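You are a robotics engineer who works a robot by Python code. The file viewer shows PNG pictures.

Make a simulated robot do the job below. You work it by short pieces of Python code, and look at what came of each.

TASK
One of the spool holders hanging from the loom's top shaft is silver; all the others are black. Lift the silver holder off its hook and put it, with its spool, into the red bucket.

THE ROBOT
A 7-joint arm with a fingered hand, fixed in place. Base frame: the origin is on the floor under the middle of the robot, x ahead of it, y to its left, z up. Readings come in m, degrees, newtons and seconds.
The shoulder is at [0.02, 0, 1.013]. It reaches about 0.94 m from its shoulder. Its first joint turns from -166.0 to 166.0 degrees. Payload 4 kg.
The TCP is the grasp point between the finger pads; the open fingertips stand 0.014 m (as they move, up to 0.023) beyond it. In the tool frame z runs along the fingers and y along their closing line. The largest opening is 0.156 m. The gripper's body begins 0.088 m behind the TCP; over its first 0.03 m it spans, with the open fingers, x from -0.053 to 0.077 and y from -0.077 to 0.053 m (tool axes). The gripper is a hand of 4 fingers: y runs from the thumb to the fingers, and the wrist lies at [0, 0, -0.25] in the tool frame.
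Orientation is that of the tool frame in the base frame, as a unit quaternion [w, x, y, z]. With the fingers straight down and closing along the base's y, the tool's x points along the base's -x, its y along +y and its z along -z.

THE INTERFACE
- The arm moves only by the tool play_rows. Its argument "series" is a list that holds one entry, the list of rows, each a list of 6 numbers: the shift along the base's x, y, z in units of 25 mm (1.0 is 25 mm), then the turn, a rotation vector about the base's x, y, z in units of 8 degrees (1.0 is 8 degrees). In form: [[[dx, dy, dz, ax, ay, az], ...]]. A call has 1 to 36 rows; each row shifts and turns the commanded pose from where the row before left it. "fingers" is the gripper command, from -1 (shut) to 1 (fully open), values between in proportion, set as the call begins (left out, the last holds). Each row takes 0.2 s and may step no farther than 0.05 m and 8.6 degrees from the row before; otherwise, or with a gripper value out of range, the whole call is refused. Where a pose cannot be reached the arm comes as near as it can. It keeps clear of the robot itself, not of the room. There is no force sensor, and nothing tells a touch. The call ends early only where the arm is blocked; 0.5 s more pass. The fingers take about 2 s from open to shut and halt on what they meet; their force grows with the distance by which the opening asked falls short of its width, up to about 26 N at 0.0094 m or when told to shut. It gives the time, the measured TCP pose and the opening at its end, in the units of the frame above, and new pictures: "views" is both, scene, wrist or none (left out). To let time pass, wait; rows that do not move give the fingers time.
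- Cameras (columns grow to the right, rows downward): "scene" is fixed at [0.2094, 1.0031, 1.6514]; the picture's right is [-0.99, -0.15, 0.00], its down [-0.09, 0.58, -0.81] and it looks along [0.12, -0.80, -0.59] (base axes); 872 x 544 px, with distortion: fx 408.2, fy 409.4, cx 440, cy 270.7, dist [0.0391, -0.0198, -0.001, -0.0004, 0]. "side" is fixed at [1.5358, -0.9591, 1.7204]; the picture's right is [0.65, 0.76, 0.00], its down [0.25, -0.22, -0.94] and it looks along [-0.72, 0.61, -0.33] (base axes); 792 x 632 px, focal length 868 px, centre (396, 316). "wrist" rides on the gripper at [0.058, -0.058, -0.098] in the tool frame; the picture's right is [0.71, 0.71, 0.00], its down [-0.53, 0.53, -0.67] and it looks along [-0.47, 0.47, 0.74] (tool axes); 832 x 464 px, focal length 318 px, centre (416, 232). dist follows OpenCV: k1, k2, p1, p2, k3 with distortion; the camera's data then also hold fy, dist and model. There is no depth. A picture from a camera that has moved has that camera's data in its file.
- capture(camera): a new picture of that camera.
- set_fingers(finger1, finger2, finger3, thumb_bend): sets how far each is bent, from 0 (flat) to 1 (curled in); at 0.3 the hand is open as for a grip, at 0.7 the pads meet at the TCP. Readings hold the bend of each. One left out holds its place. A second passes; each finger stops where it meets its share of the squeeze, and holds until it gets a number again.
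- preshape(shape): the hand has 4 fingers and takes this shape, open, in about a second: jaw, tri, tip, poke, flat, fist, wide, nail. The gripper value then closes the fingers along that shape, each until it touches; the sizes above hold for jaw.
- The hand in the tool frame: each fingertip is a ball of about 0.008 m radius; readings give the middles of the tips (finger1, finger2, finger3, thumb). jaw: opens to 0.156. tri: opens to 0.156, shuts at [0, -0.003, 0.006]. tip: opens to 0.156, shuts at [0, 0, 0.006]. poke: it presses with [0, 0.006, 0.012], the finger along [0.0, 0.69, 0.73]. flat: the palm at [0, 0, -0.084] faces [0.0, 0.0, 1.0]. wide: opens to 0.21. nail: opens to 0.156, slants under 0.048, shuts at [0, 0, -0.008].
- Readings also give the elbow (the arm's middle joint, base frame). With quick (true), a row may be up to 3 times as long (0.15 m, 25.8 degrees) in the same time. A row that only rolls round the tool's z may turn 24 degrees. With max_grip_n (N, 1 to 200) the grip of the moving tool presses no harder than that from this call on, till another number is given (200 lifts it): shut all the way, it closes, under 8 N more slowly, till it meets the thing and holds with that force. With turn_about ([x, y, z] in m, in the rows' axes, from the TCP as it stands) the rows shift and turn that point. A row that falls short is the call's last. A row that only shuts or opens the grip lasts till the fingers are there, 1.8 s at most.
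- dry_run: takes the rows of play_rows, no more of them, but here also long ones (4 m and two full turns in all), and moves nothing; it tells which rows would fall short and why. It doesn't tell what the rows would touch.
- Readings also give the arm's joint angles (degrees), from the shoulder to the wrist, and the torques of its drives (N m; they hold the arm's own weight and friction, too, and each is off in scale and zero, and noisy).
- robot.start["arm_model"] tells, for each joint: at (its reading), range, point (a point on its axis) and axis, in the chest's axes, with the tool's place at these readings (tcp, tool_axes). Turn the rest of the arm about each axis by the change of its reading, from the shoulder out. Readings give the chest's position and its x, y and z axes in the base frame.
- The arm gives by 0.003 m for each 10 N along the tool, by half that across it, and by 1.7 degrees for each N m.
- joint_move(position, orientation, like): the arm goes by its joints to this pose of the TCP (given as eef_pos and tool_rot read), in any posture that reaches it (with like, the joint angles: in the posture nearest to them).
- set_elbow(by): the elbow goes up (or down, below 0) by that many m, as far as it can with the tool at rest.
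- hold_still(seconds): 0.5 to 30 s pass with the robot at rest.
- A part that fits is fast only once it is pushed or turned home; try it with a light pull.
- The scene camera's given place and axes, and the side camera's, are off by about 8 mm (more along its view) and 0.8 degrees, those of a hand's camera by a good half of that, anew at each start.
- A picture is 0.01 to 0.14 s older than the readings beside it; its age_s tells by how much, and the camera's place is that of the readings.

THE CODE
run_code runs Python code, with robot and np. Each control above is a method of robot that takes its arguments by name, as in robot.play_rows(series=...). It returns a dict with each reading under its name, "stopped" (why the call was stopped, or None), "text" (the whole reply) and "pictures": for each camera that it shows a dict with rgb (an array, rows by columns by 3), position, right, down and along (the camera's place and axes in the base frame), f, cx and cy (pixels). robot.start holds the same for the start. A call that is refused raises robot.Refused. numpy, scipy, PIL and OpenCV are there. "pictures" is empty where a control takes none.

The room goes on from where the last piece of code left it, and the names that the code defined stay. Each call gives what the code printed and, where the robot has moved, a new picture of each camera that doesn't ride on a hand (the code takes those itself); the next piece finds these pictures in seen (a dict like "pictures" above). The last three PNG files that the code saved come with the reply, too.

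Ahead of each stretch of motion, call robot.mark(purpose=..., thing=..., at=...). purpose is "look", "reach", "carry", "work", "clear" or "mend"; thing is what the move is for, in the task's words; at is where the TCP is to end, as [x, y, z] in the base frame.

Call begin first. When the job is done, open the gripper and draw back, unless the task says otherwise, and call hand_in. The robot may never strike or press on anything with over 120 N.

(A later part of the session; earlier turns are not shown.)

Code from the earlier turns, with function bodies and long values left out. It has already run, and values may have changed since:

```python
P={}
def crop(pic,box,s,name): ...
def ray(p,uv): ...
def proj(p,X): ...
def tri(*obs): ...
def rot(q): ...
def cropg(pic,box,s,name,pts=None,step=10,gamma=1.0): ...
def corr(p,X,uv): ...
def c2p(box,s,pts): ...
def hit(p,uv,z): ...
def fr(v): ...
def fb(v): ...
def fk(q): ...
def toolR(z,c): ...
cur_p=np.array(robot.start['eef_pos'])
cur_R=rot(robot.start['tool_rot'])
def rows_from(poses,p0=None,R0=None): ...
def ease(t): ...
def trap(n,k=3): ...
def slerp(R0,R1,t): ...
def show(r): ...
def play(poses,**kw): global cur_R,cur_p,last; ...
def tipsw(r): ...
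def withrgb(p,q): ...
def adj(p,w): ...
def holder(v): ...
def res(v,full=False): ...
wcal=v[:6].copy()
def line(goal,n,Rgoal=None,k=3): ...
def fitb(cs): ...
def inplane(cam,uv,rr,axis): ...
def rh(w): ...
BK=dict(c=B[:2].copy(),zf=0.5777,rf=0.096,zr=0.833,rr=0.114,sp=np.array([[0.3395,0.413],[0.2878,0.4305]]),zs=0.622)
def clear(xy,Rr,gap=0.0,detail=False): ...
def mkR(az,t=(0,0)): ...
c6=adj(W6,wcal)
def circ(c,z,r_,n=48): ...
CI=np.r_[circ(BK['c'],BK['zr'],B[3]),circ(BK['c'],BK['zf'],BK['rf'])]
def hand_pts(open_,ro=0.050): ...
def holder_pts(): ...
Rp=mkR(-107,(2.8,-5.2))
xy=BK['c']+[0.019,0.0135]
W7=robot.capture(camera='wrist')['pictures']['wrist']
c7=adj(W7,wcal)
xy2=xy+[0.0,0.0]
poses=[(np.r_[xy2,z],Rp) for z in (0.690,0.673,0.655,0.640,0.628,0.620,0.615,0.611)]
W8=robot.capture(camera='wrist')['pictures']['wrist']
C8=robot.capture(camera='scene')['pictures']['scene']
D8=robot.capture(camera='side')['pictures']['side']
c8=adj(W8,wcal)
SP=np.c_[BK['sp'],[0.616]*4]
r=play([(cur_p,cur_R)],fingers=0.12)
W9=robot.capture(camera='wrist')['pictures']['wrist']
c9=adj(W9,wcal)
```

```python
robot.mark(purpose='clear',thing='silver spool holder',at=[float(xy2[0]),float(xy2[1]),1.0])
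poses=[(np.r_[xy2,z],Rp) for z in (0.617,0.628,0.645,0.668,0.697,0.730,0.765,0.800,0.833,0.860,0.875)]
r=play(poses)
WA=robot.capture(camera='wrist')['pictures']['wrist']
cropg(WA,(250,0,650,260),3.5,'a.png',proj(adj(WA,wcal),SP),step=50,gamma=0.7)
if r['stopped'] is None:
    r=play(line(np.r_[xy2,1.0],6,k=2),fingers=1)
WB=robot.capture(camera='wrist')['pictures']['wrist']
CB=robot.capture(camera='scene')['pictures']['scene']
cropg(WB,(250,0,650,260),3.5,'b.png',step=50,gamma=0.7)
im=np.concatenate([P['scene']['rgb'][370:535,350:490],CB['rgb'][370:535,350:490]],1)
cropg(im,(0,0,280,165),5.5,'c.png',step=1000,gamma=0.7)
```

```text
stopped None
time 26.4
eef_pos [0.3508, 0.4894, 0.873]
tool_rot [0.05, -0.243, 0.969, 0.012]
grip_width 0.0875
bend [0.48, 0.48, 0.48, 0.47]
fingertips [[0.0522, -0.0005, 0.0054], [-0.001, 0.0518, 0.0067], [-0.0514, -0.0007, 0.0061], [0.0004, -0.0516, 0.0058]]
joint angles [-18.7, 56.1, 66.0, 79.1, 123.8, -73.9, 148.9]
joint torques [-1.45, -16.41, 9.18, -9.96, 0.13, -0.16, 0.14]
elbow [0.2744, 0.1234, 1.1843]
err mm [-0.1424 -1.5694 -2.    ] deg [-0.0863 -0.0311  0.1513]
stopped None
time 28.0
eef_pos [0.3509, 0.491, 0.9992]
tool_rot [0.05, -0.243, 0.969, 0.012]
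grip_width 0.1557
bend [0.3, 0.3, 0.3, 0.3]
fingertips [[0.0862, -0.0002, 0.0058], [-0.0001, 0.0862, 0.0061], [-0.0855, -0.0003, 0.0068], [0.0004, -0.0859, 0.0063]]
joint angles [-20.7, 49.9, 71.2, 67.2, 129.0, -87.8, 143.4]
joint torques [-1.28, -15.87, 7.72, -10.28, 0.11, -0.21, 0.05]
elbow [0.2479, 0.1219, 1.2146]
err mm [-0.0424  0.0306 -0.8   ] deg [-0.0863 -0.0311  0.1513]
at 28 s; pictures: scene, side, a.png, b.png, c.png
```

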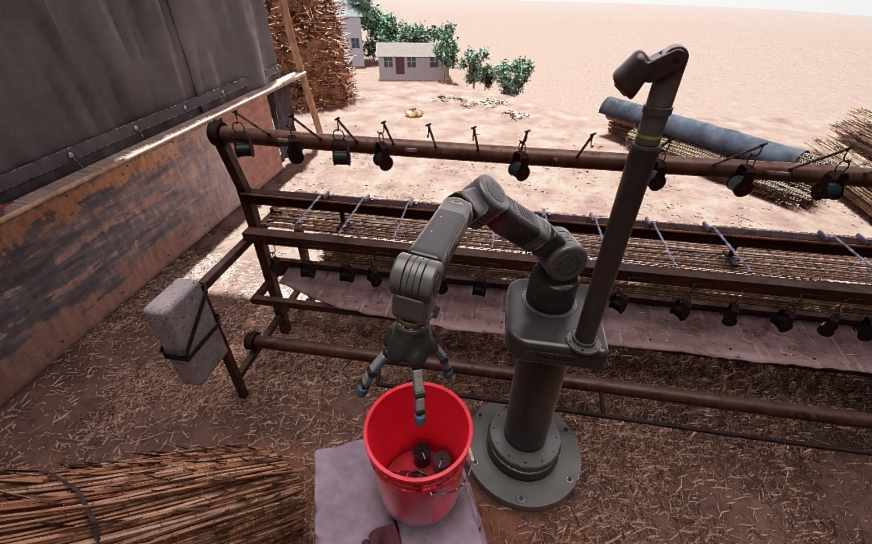

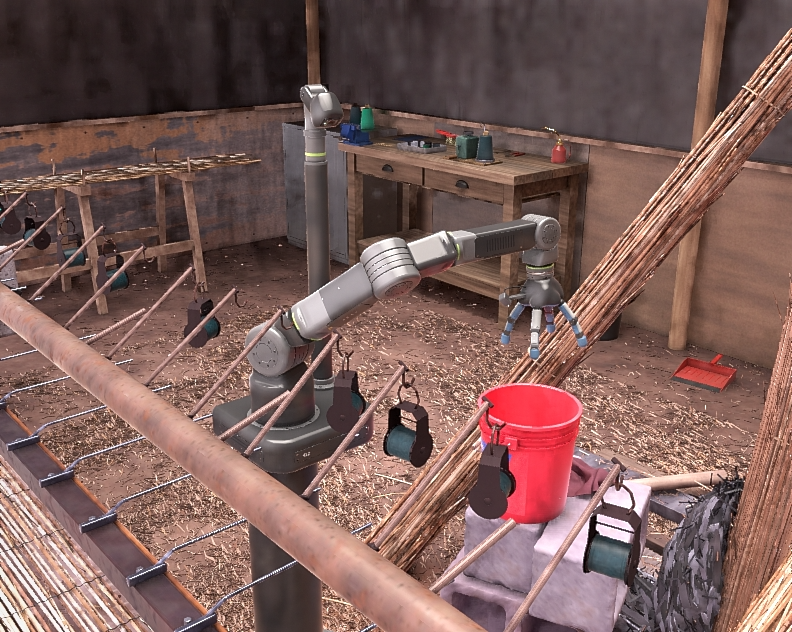

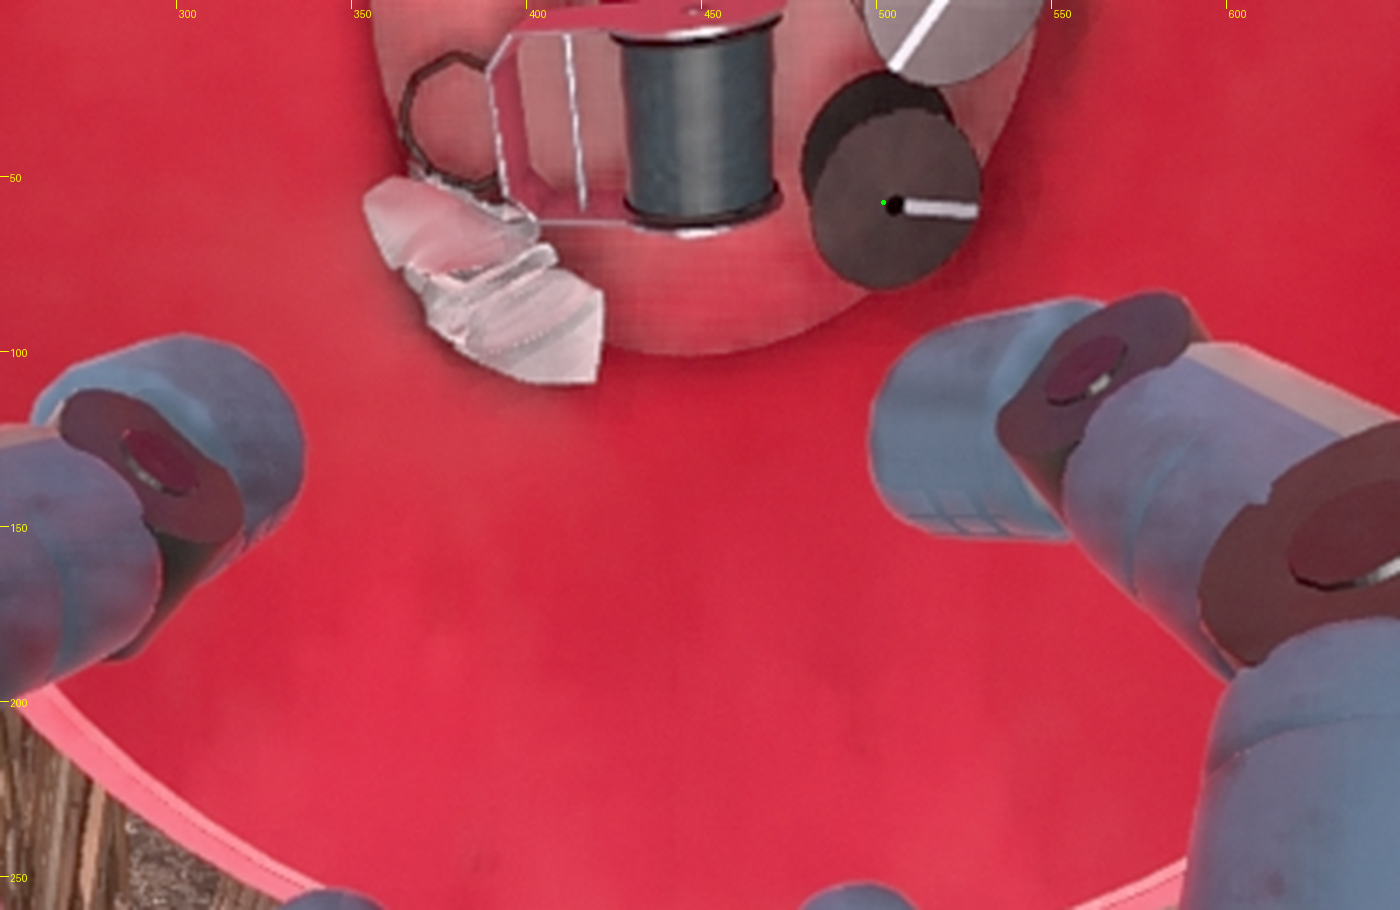

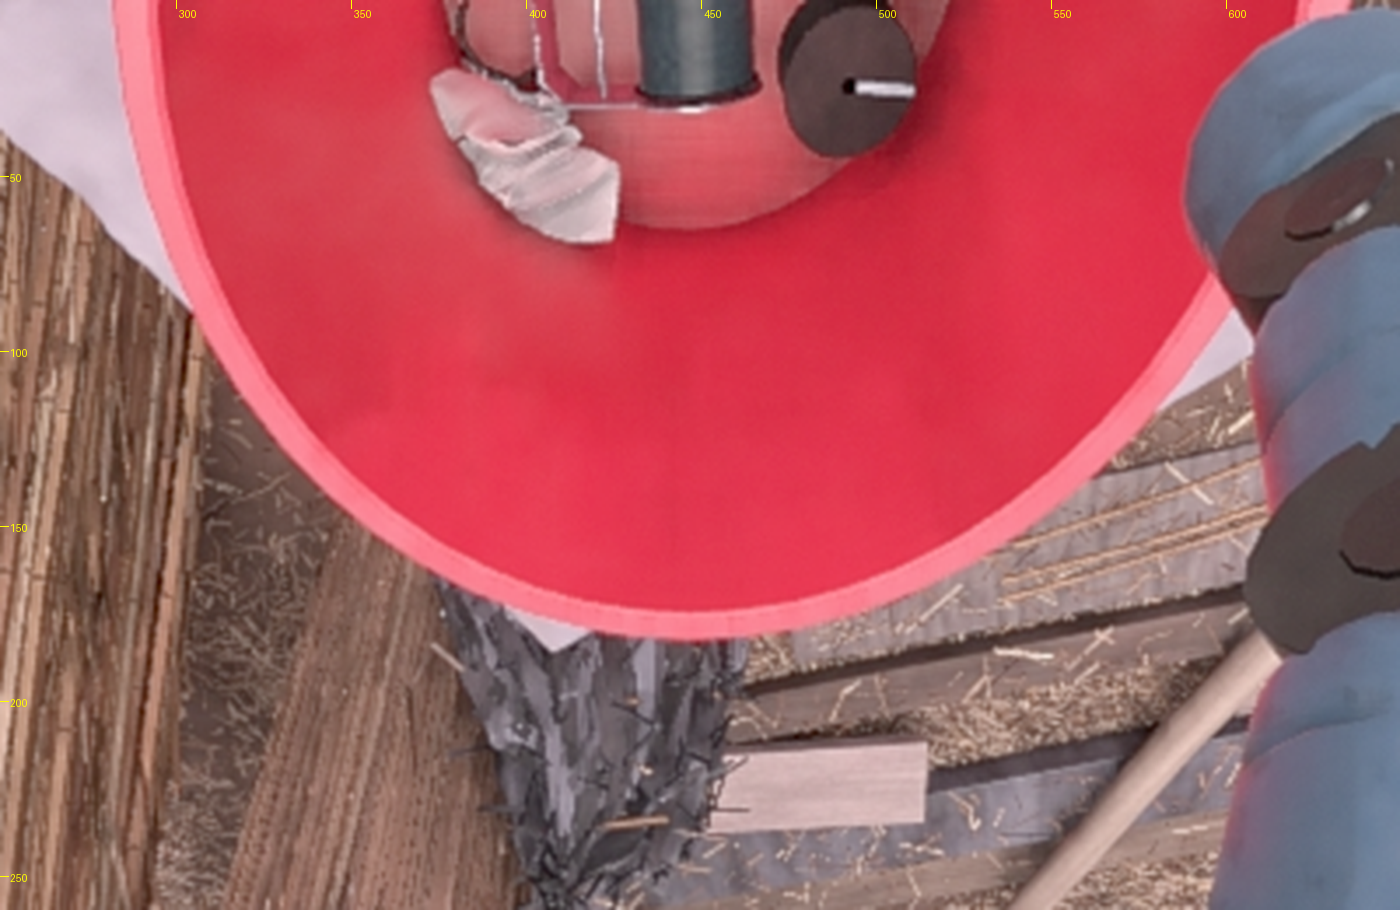

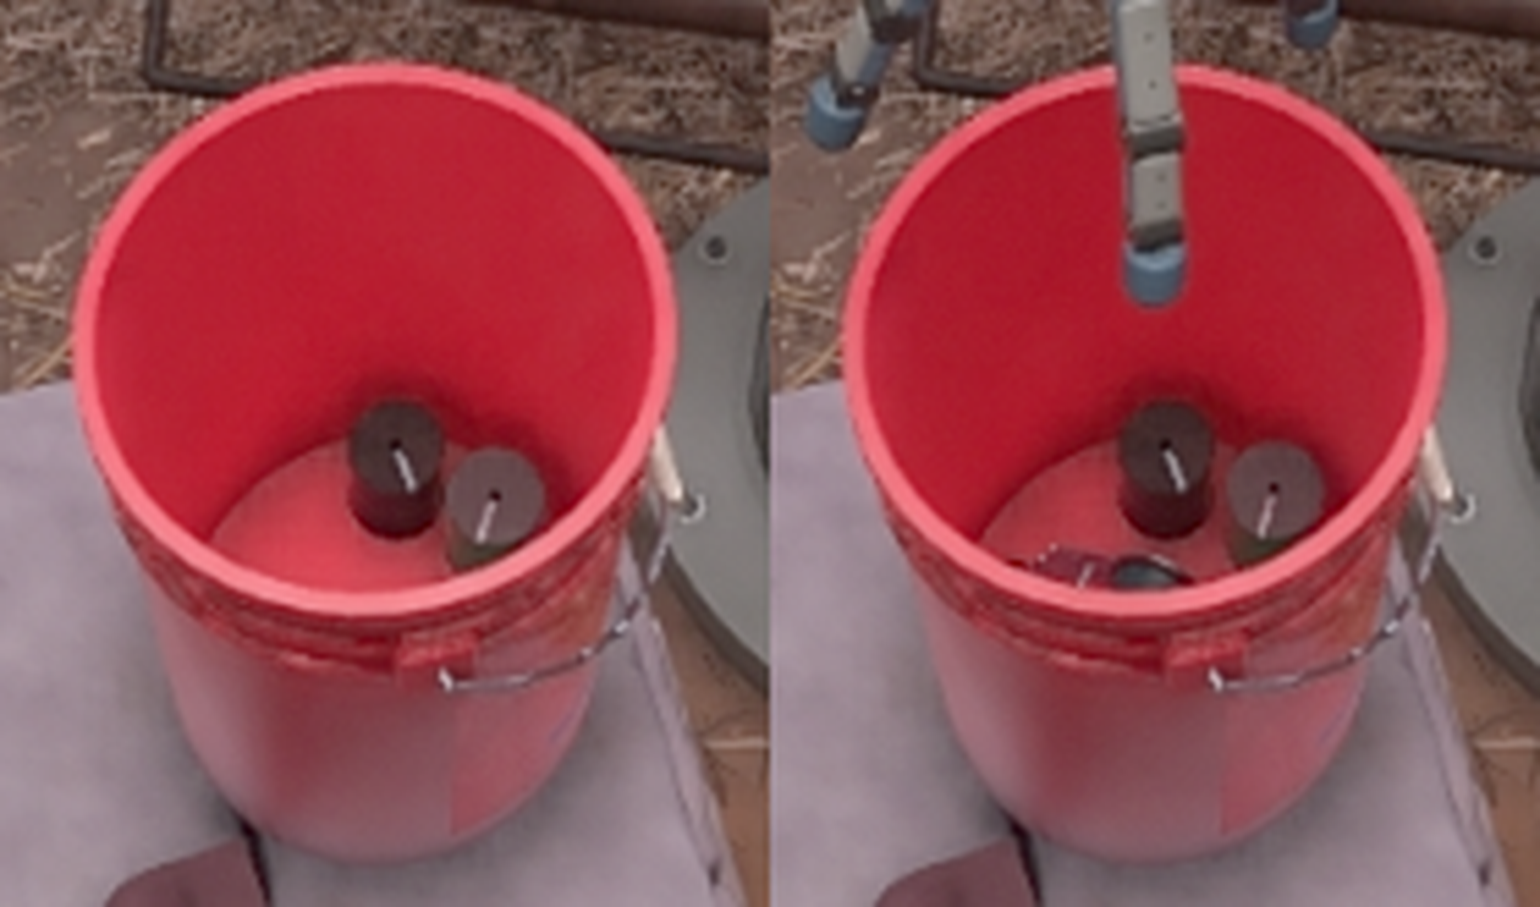

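Request:
hand_in()

```text
Handed in.
```

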